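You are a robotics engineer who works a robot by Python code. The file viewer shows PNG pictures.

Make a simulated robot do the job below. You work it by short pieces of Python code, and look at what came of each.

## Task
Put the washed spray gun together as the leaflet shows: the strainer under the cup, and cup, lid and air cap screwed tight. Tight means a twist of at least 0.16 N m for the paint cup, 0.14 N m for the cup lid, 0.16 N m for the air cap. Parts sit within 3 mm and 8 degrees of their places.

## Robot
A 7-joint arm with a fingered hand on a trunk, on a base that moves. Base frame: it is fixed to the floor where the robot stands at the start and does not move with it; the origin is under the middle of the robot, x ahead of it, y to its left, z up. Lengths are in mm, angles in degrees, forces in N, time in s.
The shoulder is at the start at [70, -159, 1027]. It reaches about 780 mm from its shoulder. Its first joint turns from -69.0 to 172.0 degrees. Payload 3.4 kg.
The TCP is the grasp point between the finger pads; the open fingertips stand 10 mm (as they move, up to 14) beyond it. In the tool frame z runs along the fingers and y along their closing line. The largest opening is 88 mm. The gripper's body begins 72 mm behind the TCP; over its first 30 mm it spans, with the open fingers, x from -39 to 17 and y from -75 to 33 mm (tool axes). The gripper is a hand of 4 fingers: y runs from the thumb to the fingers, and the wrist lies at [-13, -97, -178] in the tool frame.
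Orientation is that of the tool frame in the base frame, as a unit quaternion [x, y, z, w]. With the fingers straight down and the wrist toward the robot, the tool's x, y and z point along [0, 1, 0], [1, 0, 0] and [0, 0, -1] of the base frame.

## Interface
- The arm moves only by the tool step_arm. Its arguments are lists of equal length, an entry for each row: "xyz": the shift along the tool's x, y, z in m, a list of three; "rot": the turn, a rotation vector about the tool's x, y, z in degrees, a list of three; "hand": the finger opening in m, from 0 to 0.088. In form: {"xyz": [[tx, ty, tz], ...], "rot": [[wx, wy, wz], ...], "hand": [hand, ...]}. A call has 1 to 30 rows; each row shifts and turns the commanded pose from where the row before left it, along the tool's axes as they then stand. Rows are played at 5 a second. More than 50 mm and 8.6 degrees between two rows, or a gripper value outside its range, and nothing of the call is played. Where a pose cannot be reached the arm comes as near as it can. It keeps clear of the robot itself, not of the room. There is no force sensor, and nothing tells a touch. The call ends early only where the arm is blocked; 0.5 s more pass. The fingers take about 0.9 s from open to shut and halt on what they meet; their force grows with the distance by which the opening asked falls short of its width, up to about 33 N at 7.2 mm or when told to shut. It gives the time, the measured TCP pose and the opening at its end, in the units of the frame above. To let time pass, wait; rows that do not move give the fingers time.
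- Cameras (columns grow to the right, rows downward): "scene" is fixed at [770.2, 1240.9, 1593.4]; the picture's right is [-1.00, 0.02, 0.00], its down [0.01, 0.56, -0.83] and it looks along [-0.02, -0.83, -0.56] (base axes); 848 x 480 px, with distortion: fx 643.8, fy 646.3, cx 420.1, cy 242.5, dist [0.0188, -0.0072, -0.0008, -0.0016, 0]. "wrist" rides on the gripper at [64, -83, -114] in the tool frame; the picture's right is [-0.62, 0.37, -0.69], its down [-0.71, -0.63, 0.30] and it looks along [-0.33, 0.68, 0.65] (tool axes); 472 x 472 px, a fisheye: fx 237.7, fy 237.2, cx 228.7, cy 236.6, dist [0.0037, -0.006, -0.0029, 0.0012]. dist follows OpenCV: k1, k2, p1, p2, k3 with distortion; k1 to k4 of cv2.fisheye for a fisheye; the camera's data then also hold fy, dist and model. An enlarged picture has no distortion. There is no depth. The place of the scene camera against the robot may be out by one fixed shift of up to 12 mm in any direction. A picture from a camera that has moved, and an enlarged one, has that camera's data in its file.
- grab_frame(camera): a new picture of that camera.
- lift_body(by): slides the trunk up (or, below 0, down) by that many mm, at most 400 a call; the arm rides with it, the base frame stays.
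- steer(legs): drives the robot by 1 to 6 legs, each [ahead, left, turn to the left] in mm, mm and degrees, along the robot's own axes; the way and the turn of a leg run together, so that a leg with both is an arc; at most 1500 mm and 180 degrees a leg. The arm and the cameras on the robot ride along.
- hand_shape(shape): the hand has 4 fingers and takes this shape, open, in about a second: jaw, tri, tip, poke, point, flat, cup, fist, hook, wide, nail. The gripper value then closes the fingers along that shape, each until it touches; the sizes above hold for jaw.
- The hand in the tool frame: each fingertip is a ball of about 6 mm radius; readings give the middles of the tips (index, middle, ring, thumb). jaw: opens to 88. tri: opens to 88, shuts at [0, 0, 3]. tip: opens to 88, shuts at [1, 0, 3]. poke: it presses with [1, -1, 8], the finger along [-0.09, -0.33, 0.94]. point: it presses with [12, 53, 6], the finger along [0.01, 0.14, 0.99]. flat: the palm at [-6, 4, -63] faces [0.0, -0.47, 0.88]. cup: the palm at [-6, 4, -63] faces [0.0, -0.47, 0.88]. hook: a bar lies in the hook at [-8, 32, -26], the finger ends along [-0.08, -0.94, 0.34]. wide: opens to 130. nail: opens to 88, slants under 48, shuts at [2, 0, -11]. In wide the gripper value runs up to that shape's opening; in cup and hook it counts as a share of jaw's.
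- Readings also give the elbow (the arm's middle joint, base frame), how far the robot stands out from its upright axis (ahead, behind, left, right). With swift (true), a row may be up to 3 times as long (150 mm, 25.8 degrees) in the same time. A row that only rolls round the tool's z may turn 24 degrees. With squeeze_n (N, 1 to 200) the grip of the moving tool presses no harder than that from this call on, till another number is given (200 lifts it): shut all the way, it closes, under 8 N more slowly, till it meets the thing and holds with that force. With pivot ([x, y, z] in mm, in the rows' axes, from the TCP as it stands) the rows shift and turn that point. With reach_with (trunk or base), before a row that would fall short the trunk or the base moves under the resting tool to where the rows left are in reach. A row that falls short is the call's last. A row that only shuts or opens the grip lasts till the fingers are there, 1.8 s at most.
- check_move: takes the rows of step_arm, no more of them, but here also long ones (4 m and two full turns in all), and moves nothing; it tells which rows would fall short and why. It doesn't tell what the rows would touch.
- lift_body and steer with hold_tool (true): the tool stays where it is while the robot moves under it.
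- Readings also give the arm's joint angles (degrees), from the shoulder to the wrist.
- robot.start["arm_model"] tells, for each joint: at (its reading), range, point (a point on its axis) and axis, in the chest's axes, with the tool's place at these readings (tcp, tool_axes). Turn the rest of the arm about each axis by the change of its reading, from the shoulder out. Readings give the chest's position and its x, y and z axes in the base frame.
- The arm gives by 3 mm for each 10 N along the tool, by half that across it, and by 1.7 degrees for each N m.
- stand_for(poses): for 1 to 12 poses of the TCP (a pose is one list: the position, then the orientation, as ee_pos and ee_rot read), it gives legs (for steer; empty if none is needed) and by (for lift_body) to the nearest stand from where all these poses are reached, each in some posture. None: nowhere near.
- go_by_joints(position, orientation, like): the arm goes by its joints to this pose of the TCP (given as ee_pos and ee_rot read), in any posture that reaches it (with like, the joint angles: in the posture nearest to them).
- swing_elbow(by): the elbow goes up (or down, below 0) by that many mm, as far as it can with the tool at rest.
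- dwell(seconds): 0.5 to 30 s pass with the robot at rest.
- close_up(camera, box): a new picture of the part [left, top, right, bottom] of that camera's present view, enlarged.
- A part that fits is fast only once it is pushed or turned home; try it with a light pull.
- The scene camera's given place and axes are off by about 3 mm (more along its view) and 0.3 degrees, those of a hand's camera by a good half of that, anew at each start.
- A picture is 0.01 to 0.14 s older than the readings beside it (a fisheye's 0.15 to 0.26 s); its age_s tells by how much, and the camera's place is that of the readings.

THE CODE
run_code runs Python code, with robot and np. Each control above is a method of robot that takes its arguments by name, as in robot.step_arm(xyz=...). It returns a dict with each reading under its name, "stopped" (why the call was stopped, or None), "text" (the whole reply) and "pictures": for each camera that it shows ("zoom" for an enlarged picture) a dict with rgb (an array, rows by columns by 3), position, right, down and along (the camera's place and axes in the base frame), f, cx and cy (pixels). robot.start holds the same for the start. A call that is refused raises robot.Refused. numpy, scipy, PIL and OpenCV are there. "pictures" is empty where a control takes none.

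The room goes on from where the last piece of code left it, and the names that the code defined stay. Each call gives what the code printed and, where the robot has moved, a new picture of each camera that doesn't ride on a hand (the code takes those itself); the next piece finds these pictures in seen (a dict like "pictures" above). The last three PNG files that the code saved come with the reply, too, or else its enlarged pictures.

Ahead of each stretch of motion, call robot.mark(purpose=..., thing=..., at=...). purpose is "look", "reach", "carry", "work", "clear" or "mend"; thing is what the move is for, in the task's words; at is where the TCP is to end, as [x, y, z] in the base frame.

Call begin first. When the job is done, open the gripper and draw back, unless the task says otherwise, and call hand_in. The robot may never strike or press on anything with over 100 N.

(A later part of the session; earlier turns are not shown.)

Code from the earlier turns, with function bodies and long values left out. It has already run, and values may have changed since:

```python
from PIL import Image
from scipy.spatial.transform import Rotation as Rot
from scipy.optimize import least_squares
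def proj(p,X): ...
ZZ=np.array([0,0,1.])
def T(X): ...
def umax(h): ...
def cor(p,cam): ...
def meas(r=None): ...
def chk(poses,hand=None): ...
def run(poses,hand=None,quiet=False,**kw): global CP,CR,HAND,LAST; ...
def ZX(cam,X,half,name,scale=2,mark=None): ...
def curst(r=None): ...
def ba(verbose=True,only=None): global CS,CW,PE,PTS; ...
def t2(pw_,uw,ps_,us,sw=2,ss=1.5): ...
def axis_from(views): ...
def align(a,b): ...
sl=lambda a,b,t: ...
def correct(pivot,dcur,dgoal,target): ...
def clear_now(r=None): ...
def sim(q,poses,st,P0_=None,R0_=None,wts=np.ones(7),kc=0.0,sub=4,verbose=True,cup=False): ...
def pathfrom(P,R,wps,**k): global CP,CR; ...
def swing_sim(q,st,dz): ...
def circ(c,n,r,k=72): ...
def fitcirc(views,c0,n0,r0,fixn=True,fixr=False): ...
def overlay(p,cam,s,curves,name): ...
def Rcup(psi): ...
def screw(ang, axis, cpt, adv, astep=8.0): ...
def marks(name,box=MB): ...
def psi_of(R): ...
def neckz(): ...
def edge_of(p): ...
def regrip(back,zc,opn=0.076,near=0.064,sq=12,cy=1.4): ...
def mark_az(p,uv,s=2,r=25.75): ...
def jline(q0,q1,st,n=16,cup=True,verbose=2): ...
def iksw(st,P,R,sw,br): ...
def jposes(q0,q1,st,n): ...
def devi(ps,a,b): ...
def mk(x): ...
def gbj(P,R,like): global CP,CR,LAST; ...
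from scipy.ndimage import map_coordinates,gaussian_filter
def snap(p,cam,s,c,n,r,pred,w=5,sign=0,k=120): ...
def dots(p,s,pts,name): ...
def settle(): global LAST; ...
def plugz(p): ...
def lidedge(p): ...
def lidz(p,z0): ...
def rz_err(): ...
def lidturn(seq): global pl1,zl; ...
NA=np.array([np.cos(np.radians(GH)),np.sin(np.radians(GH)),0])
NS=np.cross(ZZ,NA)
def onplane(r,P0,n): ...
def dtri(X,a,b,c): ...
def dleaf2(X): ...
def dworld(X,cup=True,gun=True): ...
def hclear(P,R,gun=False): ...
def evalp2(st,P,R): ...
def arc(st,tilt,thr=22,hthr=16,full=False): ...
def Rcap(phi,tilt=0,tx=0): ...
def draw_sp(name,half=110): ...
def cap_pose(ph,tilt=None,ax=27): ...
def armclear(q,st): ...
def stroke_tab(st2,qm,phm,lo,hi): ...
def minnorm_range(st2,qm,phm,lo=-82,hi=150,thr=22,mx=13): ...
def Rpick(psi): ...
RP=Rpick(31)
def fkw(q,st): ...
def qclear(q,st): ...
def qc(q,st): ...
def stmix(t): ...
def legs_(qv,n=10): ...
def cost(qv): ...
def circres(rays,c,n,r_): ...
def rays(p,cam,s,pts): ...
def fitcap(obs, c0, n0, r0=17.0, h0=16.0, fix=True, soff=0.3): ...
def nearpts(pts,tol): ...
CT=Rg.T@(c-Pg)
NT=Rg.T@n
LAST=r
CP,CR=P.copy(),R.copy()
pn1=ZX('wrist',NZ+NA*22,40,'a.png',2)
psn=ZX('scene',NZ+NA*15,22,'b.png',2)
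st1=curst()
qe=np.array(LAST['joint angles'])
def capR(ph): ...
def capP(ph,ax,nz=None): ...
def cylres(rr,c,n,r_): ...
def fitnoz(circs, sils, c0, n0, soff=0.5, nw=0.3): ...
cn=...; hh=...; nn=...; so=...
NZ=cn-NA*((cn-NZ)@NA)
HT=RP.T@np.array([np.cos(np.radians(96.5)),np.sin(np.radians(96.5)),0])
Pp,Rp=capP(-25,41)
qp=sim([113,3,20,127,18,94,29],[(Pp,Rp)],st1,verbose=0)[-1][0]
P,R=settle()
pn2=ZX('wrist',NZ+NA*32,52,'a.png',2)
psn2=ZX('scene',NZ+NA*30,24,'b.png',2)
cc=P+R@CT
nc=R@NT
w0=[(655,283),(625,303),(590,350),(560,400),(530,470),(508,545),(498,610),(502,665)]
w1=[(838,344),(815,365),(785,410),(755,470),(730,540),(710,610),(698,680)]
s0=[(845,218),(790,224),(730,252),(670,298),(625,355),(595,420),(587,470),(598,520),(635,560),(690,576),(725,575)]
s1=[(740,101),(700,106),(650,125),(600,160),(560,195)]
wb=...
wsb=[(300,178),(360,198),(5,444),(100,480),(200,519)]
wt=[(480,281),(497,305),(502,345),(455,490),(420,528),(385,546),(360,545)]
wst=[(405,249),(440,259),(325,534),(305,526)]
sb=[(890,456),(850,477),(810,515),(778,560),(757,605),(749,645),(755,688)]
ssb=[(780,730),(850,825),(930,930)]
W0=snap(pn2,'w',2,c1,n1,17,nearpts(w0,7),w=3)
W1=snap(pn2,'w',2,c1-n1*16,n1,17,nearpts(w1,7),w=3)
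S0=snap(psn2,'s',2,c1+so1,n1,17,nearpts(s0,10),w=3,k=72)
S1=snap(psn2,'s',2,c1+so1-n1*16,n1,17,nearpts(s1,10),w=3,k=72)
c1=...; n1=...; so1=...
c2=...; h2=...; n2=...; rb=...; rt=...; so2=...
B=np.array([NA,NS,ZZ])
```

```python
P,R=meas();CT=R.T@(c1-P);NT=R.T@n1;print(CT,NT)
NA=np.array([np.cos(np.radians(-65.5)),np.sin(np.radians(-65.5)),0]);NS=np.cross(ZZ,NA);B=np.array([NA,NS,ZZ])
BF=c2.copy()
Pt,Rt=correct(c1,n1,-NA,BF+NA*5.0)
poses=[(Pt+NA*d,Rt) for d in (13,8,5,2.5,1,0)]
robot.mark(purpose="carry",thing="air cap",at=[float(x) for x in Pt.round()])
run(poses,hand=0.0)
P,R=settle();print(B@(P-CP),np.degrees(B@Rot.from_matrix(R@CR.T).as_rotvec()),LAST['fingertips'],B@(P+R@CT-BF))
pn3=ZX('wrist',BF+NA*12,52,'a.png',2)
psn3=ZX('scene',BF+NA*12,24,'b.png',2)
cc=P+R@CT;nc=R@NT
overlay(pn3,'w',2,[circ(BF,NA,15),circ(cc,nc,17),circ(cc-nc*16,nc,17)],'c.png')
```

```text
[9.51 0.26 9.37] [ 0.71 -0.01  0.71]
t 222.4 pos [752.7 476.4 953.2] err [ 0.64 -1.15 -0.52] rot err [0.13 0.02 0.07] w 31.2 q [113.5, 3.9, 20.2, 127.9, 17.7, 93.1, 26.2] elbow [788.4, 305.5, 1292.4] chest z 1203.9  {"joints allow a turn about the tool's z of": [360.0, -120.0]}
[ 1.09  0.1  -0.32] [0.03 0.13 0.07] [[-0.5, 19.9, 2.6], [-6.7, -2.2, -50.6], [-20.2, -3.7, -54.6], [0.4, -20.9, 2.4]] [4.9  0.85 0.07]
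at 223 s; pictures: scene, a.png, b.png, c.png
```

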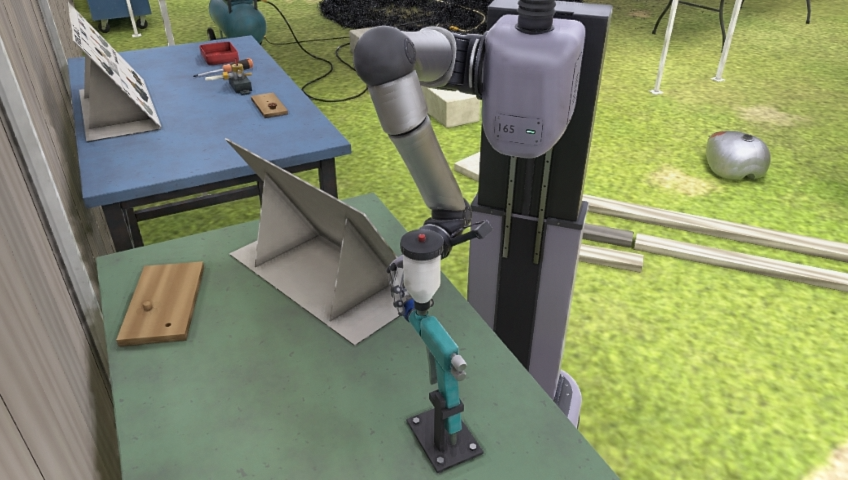

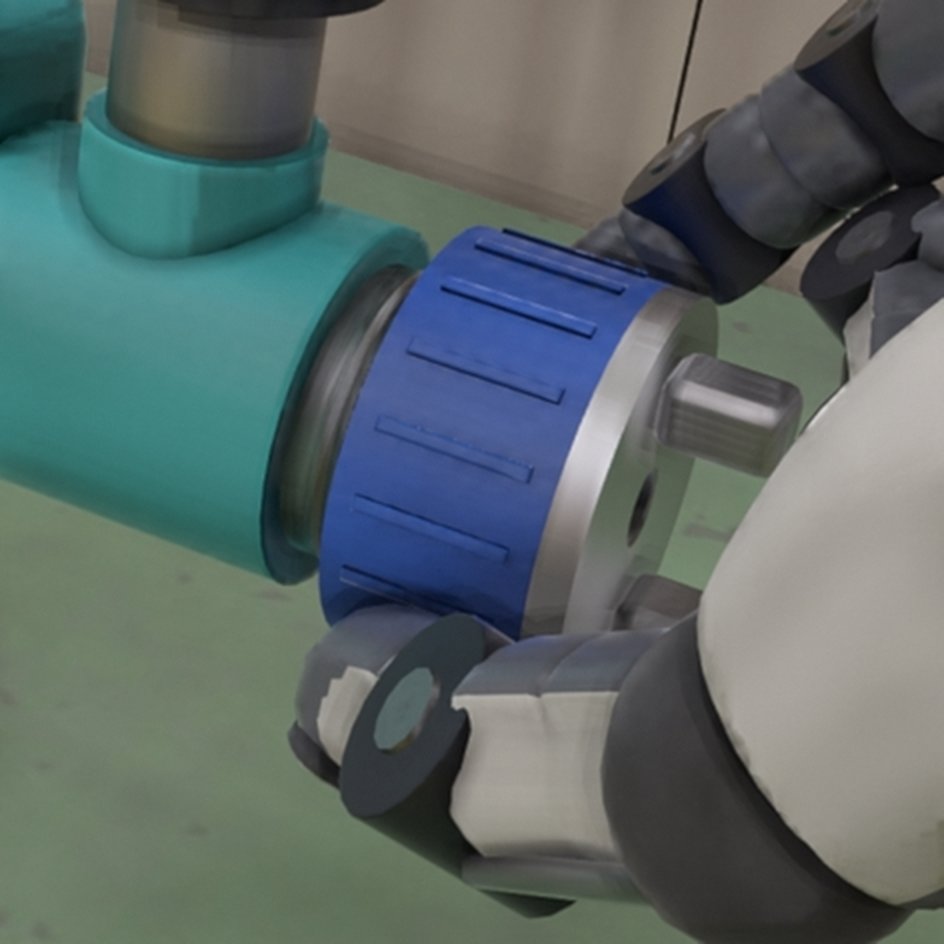

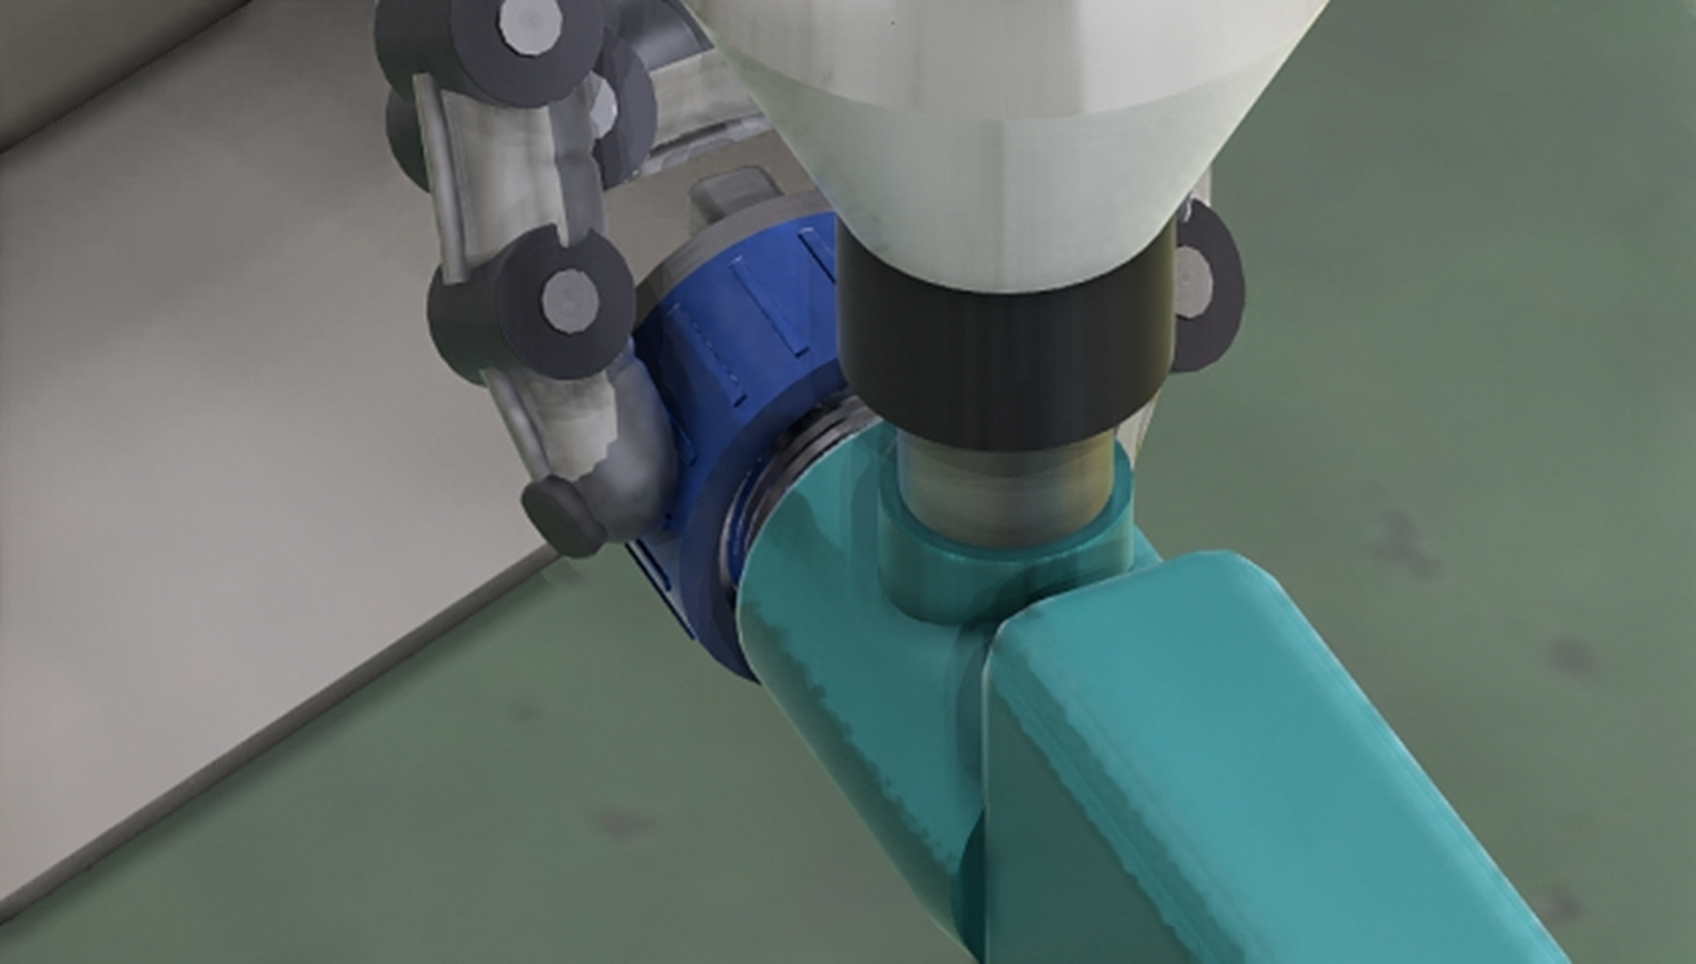

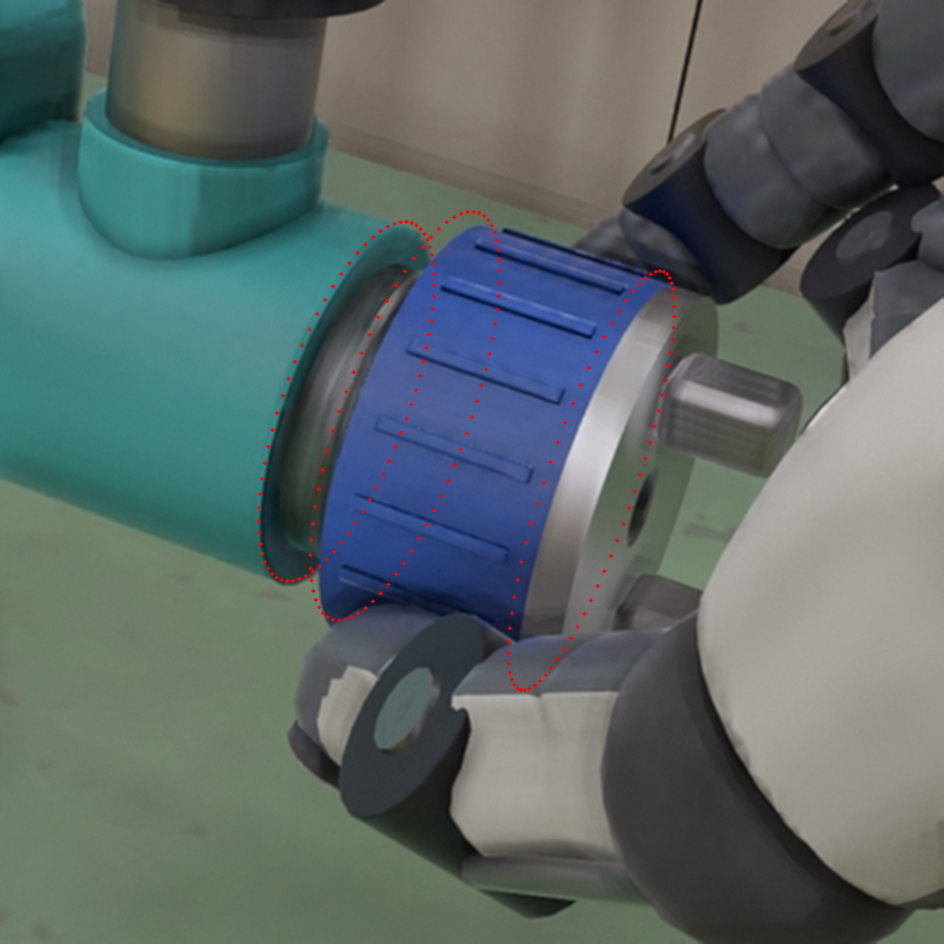

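```python
w0=[(470,228),(440,252),(405,302),(372,365),(345,435),(326,510),(318,570),(325,618)]
w1=[(668,287),(640,315),(610,365),(580,420),(555,490),(535,560),(522,635)]
s0=[(835,358),(790,390),(740,435),(700,490),(680,560),(688,620),(720,660),(758,683)]
s1=[(833,212),(790,219),(735,243),(680,282),(645,320)]
wb=[(428,260),(424,240),(405,225),(380,235),(345,275),(310,335),(282,410),(264,480),(260,540),(270,575),(290,584),(310,575)]
wsb=[(330,203),(390,220),(5,480),(120,523),(240,568)]
sb=[(880,423),(840,443),(800,480),(768,525),(746,570),(738,610),(744,655)]
ssb=[(775,703),(850,805),(950,925)]
c1,n1,_,_,so1=fitcap([(rays(pn3,'w',2,w0),0,'w'),(rays(pn3,'w',2,w1),1,'w'),(rays(psn3,'s',2,s1),1,'s')],cc,nc,soff=.1)
W0=snap(pn3,'w',2,c1,n1,17,nearpts(w0,7),w=3);W1=snap(pn3,'w',2,c1-n1*16,n1,17,nearpts(w1,7),w=3)
S1=snap(psn3,'s',2,c1+so1-n1*16,n1,17,nearpts(s1,10),w=3,k=72)
c1,n1,_,_,so1=fitcap([(rays(pn3,'w',2,W0),0,'w'),(rays(pn3,'w',2,W1),1,'w'),(rays(psn3,'s',2,s0[-3:]),0,'s'),(rays(psn3,'s',2,S1),1,'s')],c1,n1,soff=.1)
c2,n2,rb,rt,h2,so2=fitnoz([(rays(pn3,'w',2,wb),0,'w'),(rays(psn3,'s',2,sb),0,'s')],[(rays(pn3,'w',2,wsb),0,'w'),(rays(psn3,'s',2,ssb),0,'s')],BF,NA,soff=.1,nw=.2)
print('cap rel nozzle (wrist frame)',B@(c1-c2),'(scene frame)',B@(c1+so1-c2-so2),'axis err',np.degrees(B@n1)[1:],np.degrees(B@n2)[1:])
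BFS=c2+so2;print(BFS)
P,R=meas();OFF=P-CP
q=np.array(LAST['joint angles']);st1=curst()
ps_=screw(155,-NA,c2-OFF,2.0)
o=sim(q,ps_,st1,verbose=0)
for k,a in enumerate(o): print(round(-25+155*(k+1)/len(o)),a[0].round(),round(float(hclear(ps_[k][0]+OFF,ps_[k][1]).min())),np.round(armclear(a[0],st1)),round(a[4],1))
chk(ps_,0.0);
```

```text
c [746.62 486.32 953.75] n [-0.3915, 0.9202, -0.0059] r 17.0 h 16.0 scene off [ 0.41 -0.2   0.24] rms 0.066
c [746.84 486.96 953.39] n [-0.406, 0.9139, -0.0036] r 17.0 h 16.0 scene off [ 0.21 -0.72  0.72] rms 0.069
barrel front [744.53 493.07 953.25] heading -64.44 pitch -0.6 rb 14.97 rt 12.0 h 11.0 so [ 0.13 -0.84  0.98] rms 0.092 rel [13.88  0.94 -0.23]
cap rel nozzle (wrist frame) [ 6.52 -0.43  0.13] (scene frame) [ 6.45 -0.31 -0.12] axis err [ 0.55 -0.2 ] [ 1.06 -0.6 ]
[744.65 492.23 954.23]
-17 [117.   8.  21. 130.  17.  85.  27.] 38 [93. 51. 14.] 0.0
-10 [120.  12.  21. 131.  17.  76.  28.] 39 [89. 59. 13.] 0.0
-2 [123.  17.  21. 131.  17.  66.  28.] 40 [83. 68. 13.] 0.0
6 [125.  21.  21. 130.  17.  56.  28.] 39 [77. 78. 14.] 0.0
14 [127.  25.  21. 129.  18.  46.  28.] 36 [71. 87. 15.] 0.0
22 [129.  28.  20. 127.  20.  36.  28.] 26 [66. 94. 17.] 0.0
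29 [130.  30.  19. 124.  22.  26.  28.] 20 [62. 99. 20.] 0.0
37 [130.  31.  18. 121.  25.  16.  28.] 19 [ 59. 102.  23.] 0.0
45 [130.  31.  16. 118.  27.   6.  29.] 17 [ 57. 103.  26.] 0.0
52 [130.  31.  14. 114.  29.  -4.  31.] 19 [ 56. 102.  30.] 0.0
60 [128.  30.  13. 109.  30. -14.  33.] 24 [ 56. 102.  35.] 0.0
68 [126.  30.  12. 105.  31. -24.  36.] 26 [ 57. 102.  39.] 0.0
76 [123.  30.  12. 100.  32. -33.  39.] 26 [ 59. 102.  44.] 0.0
84 [119.  30.  13.  95.  32. -41.  42.] 25 [ 63. 103.  49.] 0.0
91 [115.  30.  14.  90.  33. -50.  45.] 24 [ 67. 104.  53.] 0.0
99 [111.  30.  15.  85.  34. -57.  48.] 24 [ 65. 105.  53.] 0.0
107 [106.  30.  16.  80.  36. -65.  51.] 25 [ 61. 105.  50.] 0.0
114 [101.  30.  18.  75.  37. -72.  54.] 27 [ 54. 105.  43.] 0.0
122 [ 96.  30.  20.  71.  39. -79.  58.] 29 [ 45. 104.  36.] 0.0
130 [ 92.  29.  22.  66.  42. -86.  62.] 31 [ 32. 102.  29.] 0.0
20 every row is in reach
fingertips at the last pose, as now bent (base frame): [[737.0, 474.0, 939.0], [790.0, 452.0, 935.0], [793.0, 439.0, 941.0], [761.0, 485.0, 970.0]]
at 223 s; pictures: scene
```

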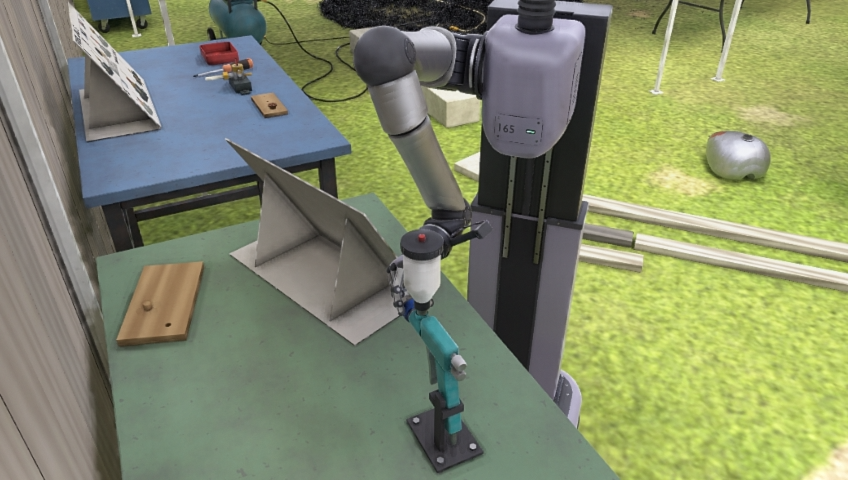

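```python
PIV=c2-OFF+NS*(-0.3)
PH=-25
robot.mark(purpose="work",thing="air cap",at=[float(x) for x in CP.round()])
ps_=screw(54,-NA,PIV,1.2,astep=7.8)
run(ps_,hand=0.0);PH+=54
def rep():
    P,R=settle();print('PH',PH,'off',B@(P-CP),'rot err',np.degrees(B@Rot.from_matrix(R@CR.T).as_rotvec()),'tips',LAST['fingertips'][0],LAST['fingertips'][3],LAST['gripper_width']);return P,R
P,R=rep()
pn=ZX('wrist',BF+NA*12,52,'a.png',2)
psn=ZX('scene',BF+NA*40+ZZ*70,110,'b.png',2)
pf=robot.grab_frame(camera='wrist')['pictures']['wrist'];Image.fromarray(pf['rgb']).resize((944,944),Image.LANCZOS).save('c.png')
```

```text
t 224.9 pos [751.3 477.1 953.8] err [-0.06 -1.45  0.8 ] rot err [-0.1   0.06 -0.01] w 29.5 q [130.1, 29.1, 18.6, 124.5, 21.3, 26.3, 29.0] elbow [875.2, 205.8, 1344.0] chest z 1203.3  {"joints allow a turn about the tool's z of": [190.0, -360.0]}
PH 29 off [ 1.3  -0.66  0.9 ] rot err [-0.24 -0.02  0.04] tips [0.0, 19.3, 3.2] [-0.2, -20.2, 1.5] 29.2
at 225 s; pictures: scene, a.png, b.png, c.png
```

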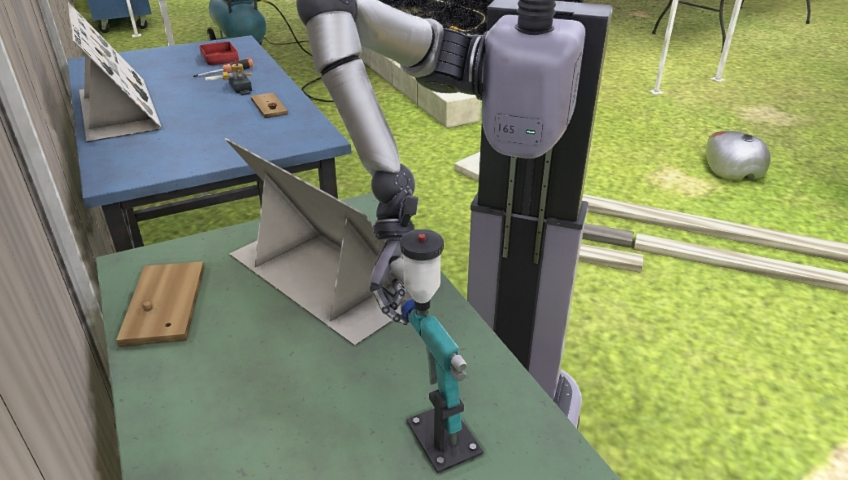

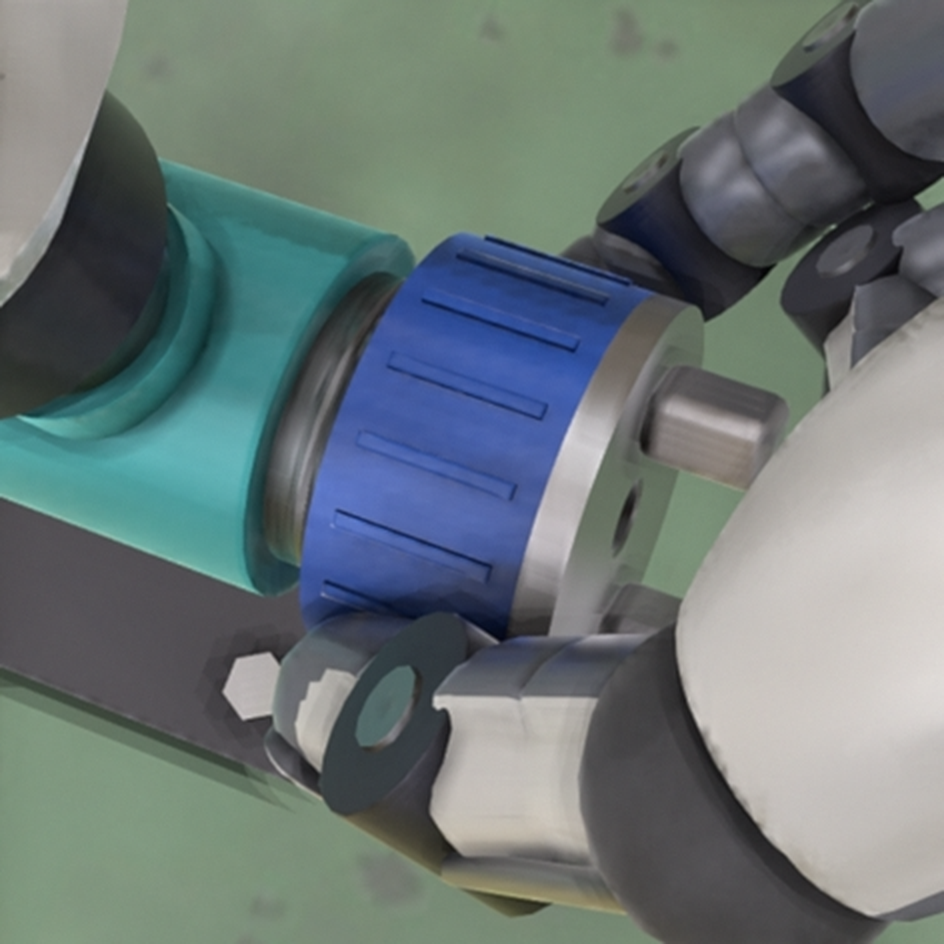

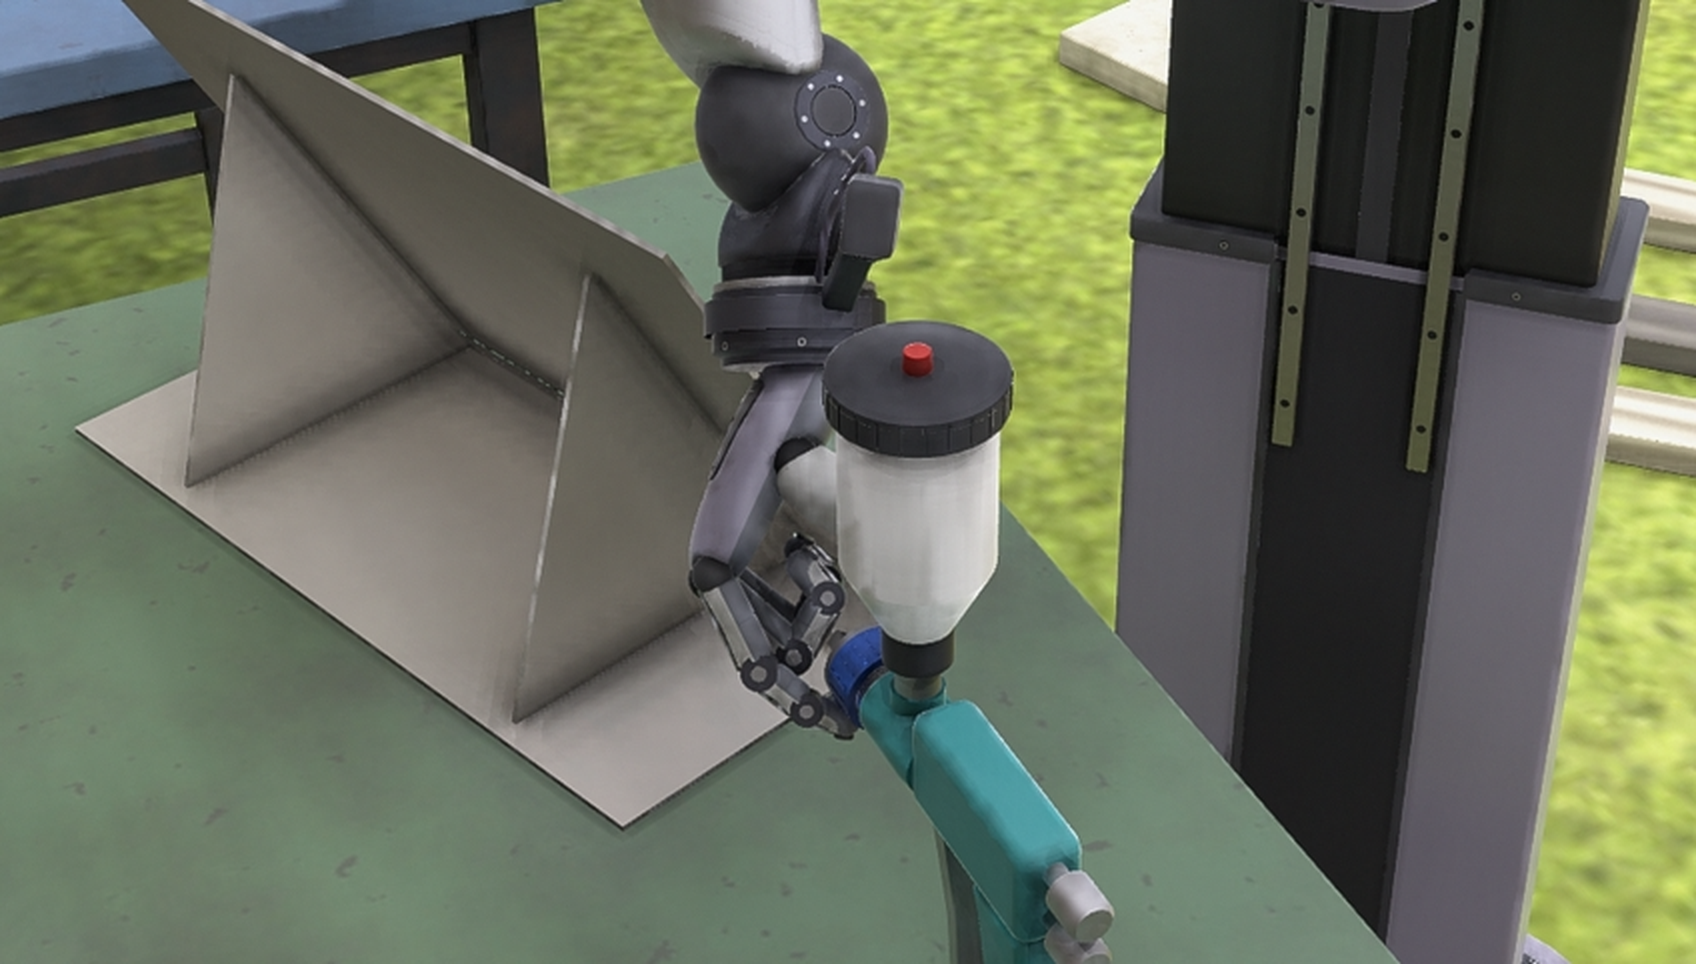

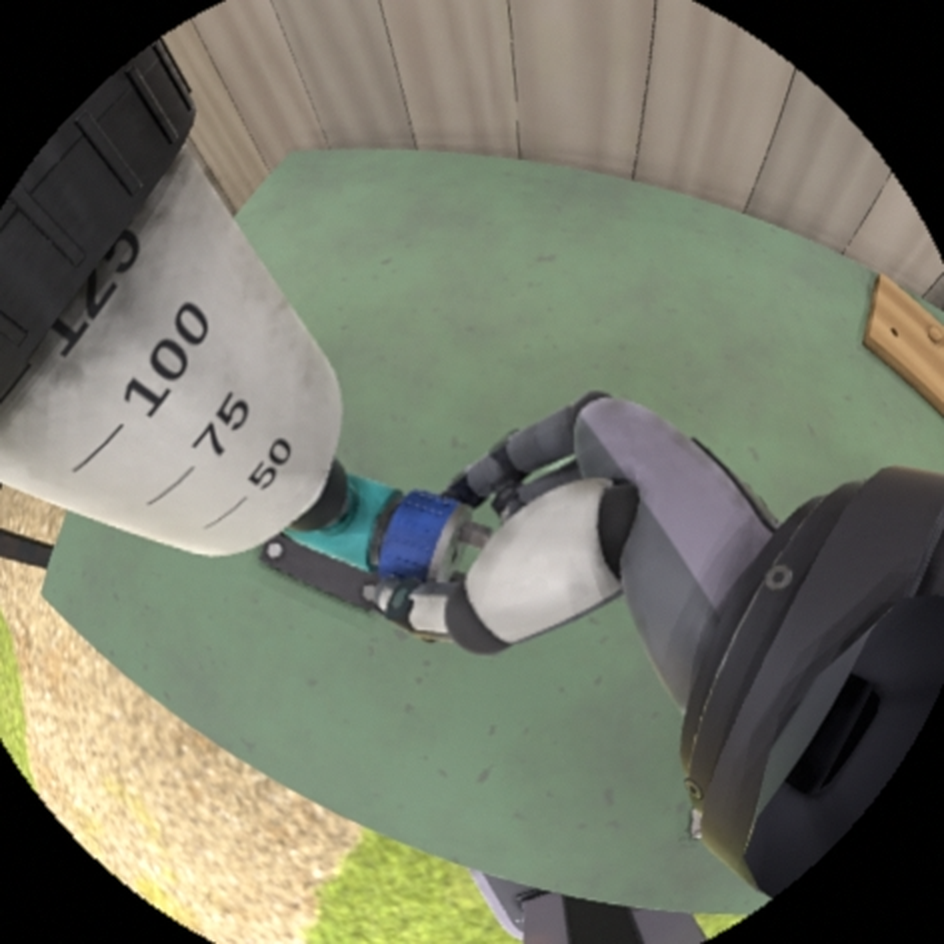

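```python
ps_=screw(101,-NA,PIV,0.45,astep=7.8)
run(ps_,hand=0.0);PH+=101
P,R=rep()
pn=ZX('wrist',BF+NA*12,52,'a.png',2)
psn=ZX('scene',BF+NA*12,24,'b.png',2)
ZX('scene',BF+NA*40+ZZ*70,130,'c.png',2);
```

```text
t 228.5 pos [748.2 475.8 957.4] err [-1.82 -2.63  4.3 ] rot err [0.58 0.04 0.28] w 28.8 q [91.8, 29.6, 22.7, 66.2, 41.0, -85.6, 61.5] elbow [894.0, 244.1, 1186.5] chest z 1204.4  {"joints allow a turn about the tool's z of": [30.0, -190.0]}
PH 130 off [ 1.6  -2.84  4.3 ] rot err [0.05 0.52 0.29] tips [0.0, 19.3, 3.2] [0.2, -20.8, 1.9] 28.8
at 229 s; pictures: scene, a.png, b.png, c.png
```

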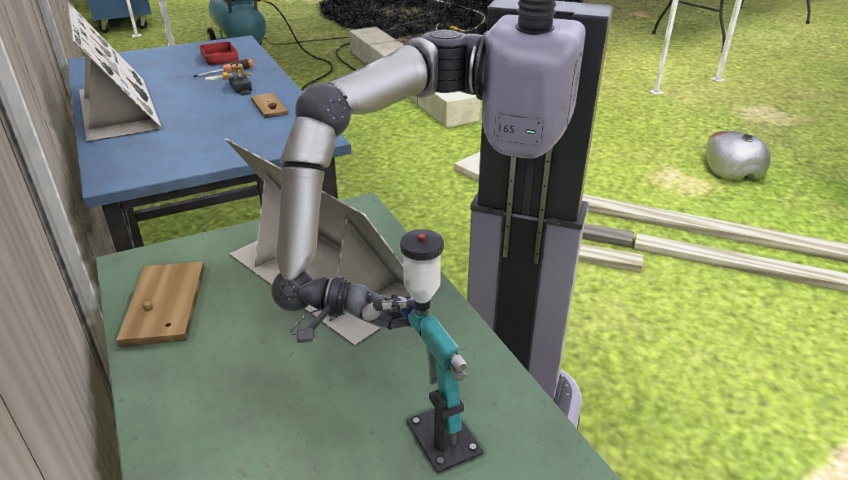

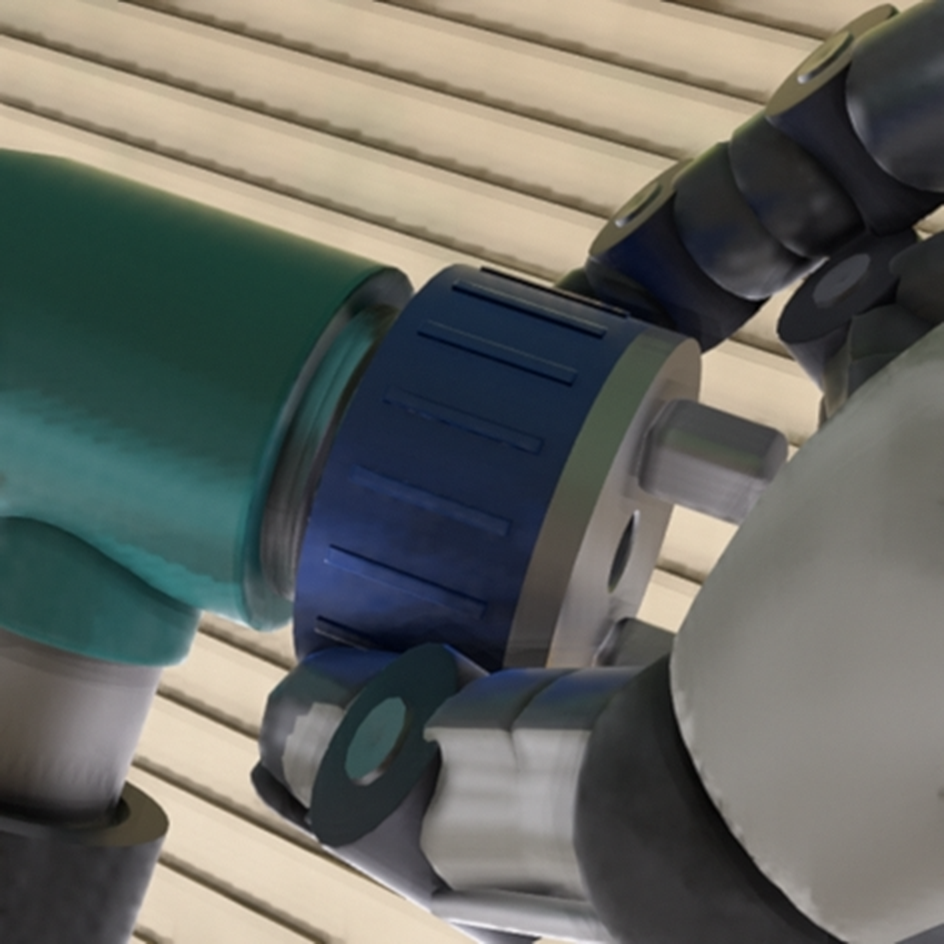

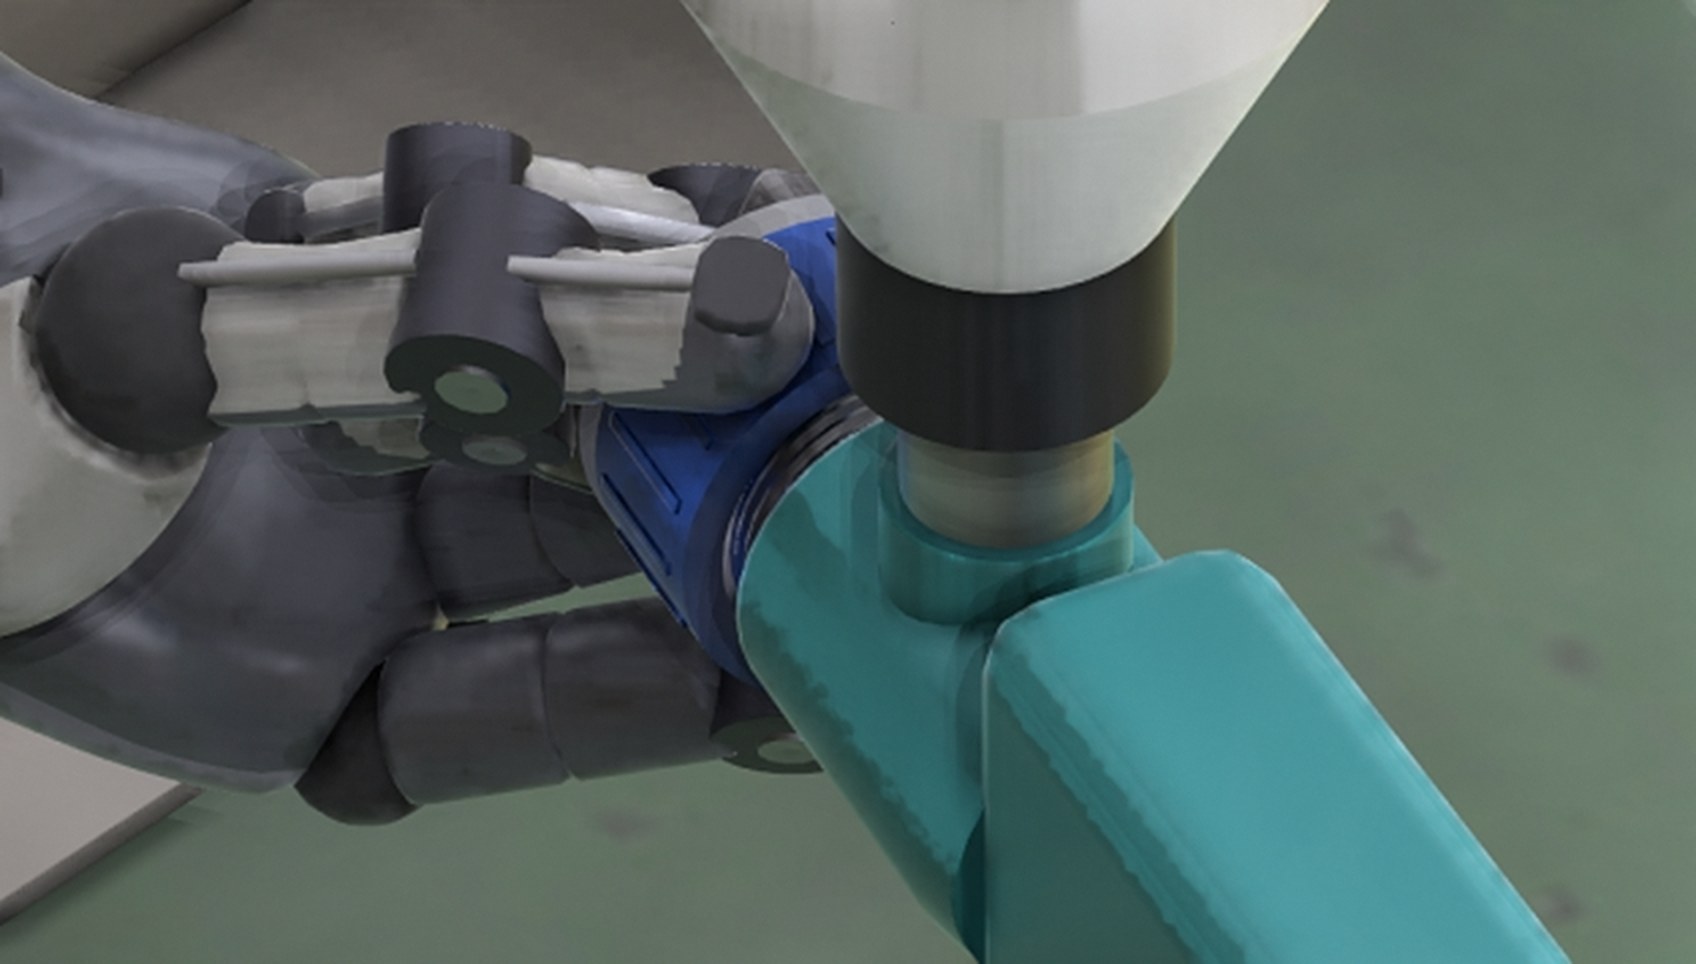

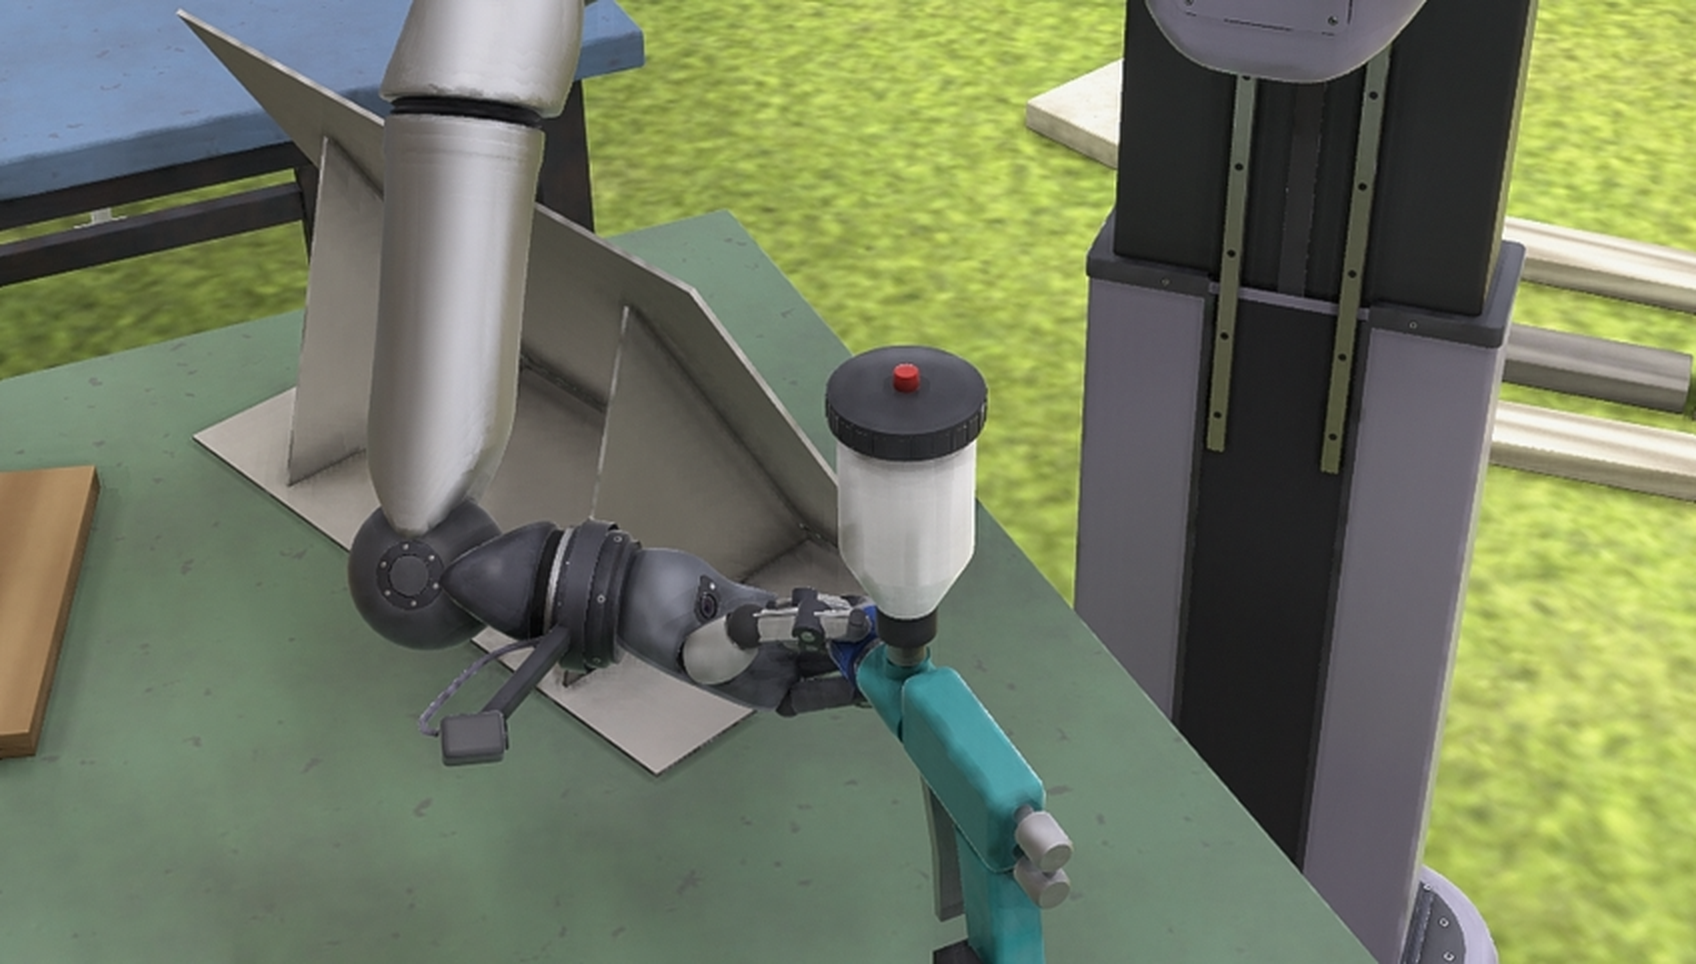

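```python
def snapall(p,cam,s,c,n,r,w=4,k=120,side=None,excl=None,mind=0.6):
    # edge points of the camera-facing half of a circle
    cc=cor(p,cam);g=gaussian_filter(p['rgb'].astype(float),(0.7,0.7,0));C=circ(c,n,r,k)[:-1];uv=proj(cc,C)
    tg=np.roll(uv,-1,0)-np.roll(uv,1,0);nm=np.stack([tg[:,1],-tg[:,0]],1);nm/=np.linalg.norm(nm,axis=1)[:,None]
    v=cc['position']-c;v-=n*(v@n);v/=np.linalg.norm(v);f=((C-c)/r)@v;out=[];t=np.arange(-w,w+.01,.25)
    for a,b,ff,X in zip(uv,nm,f,C):
        if ff<side or (excl and excl(X)): continue
        pr=np.stack([map_coordinates(g[...,j],[(a[1]+t*b[1]),(a[0]+t*b[0])],order=3,mode='nearest') for j in range(3)],1);d=np.linalg.norm(np.gradient(pr,axis=0),axis=1);j=d.argmax()
        if 0<j<len(t)-1 and d[j]>mind: out.append(tuple((a+t[j]*b+.5)*s-.5))
    return out
w0=[(450,267),(420,292),(385,342),(350,405),(322,475),(303,545),(294,610),(298,655)]
w1=[(648,324),(620,358),(590,410),(560,470),(535,540),(516,610),(506,668)]
wb=[(412,300),(407,280),(388,267),(362,280),(330,320),(295,380),(268,450),(250,520),(244,580),(252,618),(270,630),(290,620)]
wsb=[(100,168),(230,214),(360,259),(205,610),(240,622)]
cc=P+R@CT;nc=R@NT
c1,n1,_,_,_=fitcap([(rays(pn,'w',2,w0),0,'w'),(rays(pn,'w',2,w1),1,'w')],cc,nc,soff=1)
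W0=snap(pn,'w',2,c1,n1,17,nearpts(w0,7),w=3);W1=snap(pn,'w',2,c1-n1*16,n1,17,nearpts(w1,7),w=3)
c1,n1,_,_,_=fitcap([(rays(pn,'w',2,W0),0,'w'),(rays(pn,'w',2,W1),1,'w')],c1,n1,soff=1)
c2,n2,rb,rt,h2,so2=fitnoz([(rays(pn,'w',2,wb),0,'w')],[(rays(pn,'w',2,wsb),0,'w')],BF,NA,soff=1,nw=.2)
print('cap rel nozzle',B@(c1-c2),'barrel seen - BF',B@(c2-BF),'axis err',np.degrees(B@n1)[1:],np.degrees(B@n2)[1:],'cap in tool',R.T@(c1-P),'was',CT)
print('axis in commanded frame vs pivot',B@(CP+CR@(R.T@(c2-P))-PIV))
overlay(pn,'w',2,[circ(c2,n2,rb),circ(c1,n1,17),circ(c1-n1*16,n1,17)],'a.png')
cs=BFS+NA*6.5
overlay(psn,'s',2,[circ(BFS,NA,15),circ(cs,NA,17),circ(cs+NA*16,NA,17)],'b.png')
overlay(psn3,'s',2,[circ(BFS,NA,15),circ(cs,NA,17),circ(cs+NA*16,NA,17)],'c.png')
```

```text
c [747.03 487.21 957.4 ] n [-0.4383, 0.8987, 0.0137] r 17.0 h 16.0 scene off [0. 0. 0.] rms 0.106
c [747.61 487.5  957.3 ] n [-0.4319, 0.9019, 0.0082] r 17.0 h 15.99 scene off [0. 0. 0.] rms 0.075
barrel front [742.4  492.39 957.49] heading -66.62 pitch -0.23 rb 15.0 rt 12.0 h 11.0 so [0. 0. 0.] rms 0.095 rel [13.62 -1.28  4.  ]
cap rel nozzle [ 6.62  2.72 -0.19] barrel seen - BF [-0.35 -2.18  3.87] axis err [-1.09  0.47] [-1.12 -0.23] cap in tool [10.14 -2.82  5.13] was [9.51 0.26 9.37]
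axis in commanded frame vs pivot [-0.77  1.1  -0.55]
at 229 s; pictures: a.png, b.png, c.png
```

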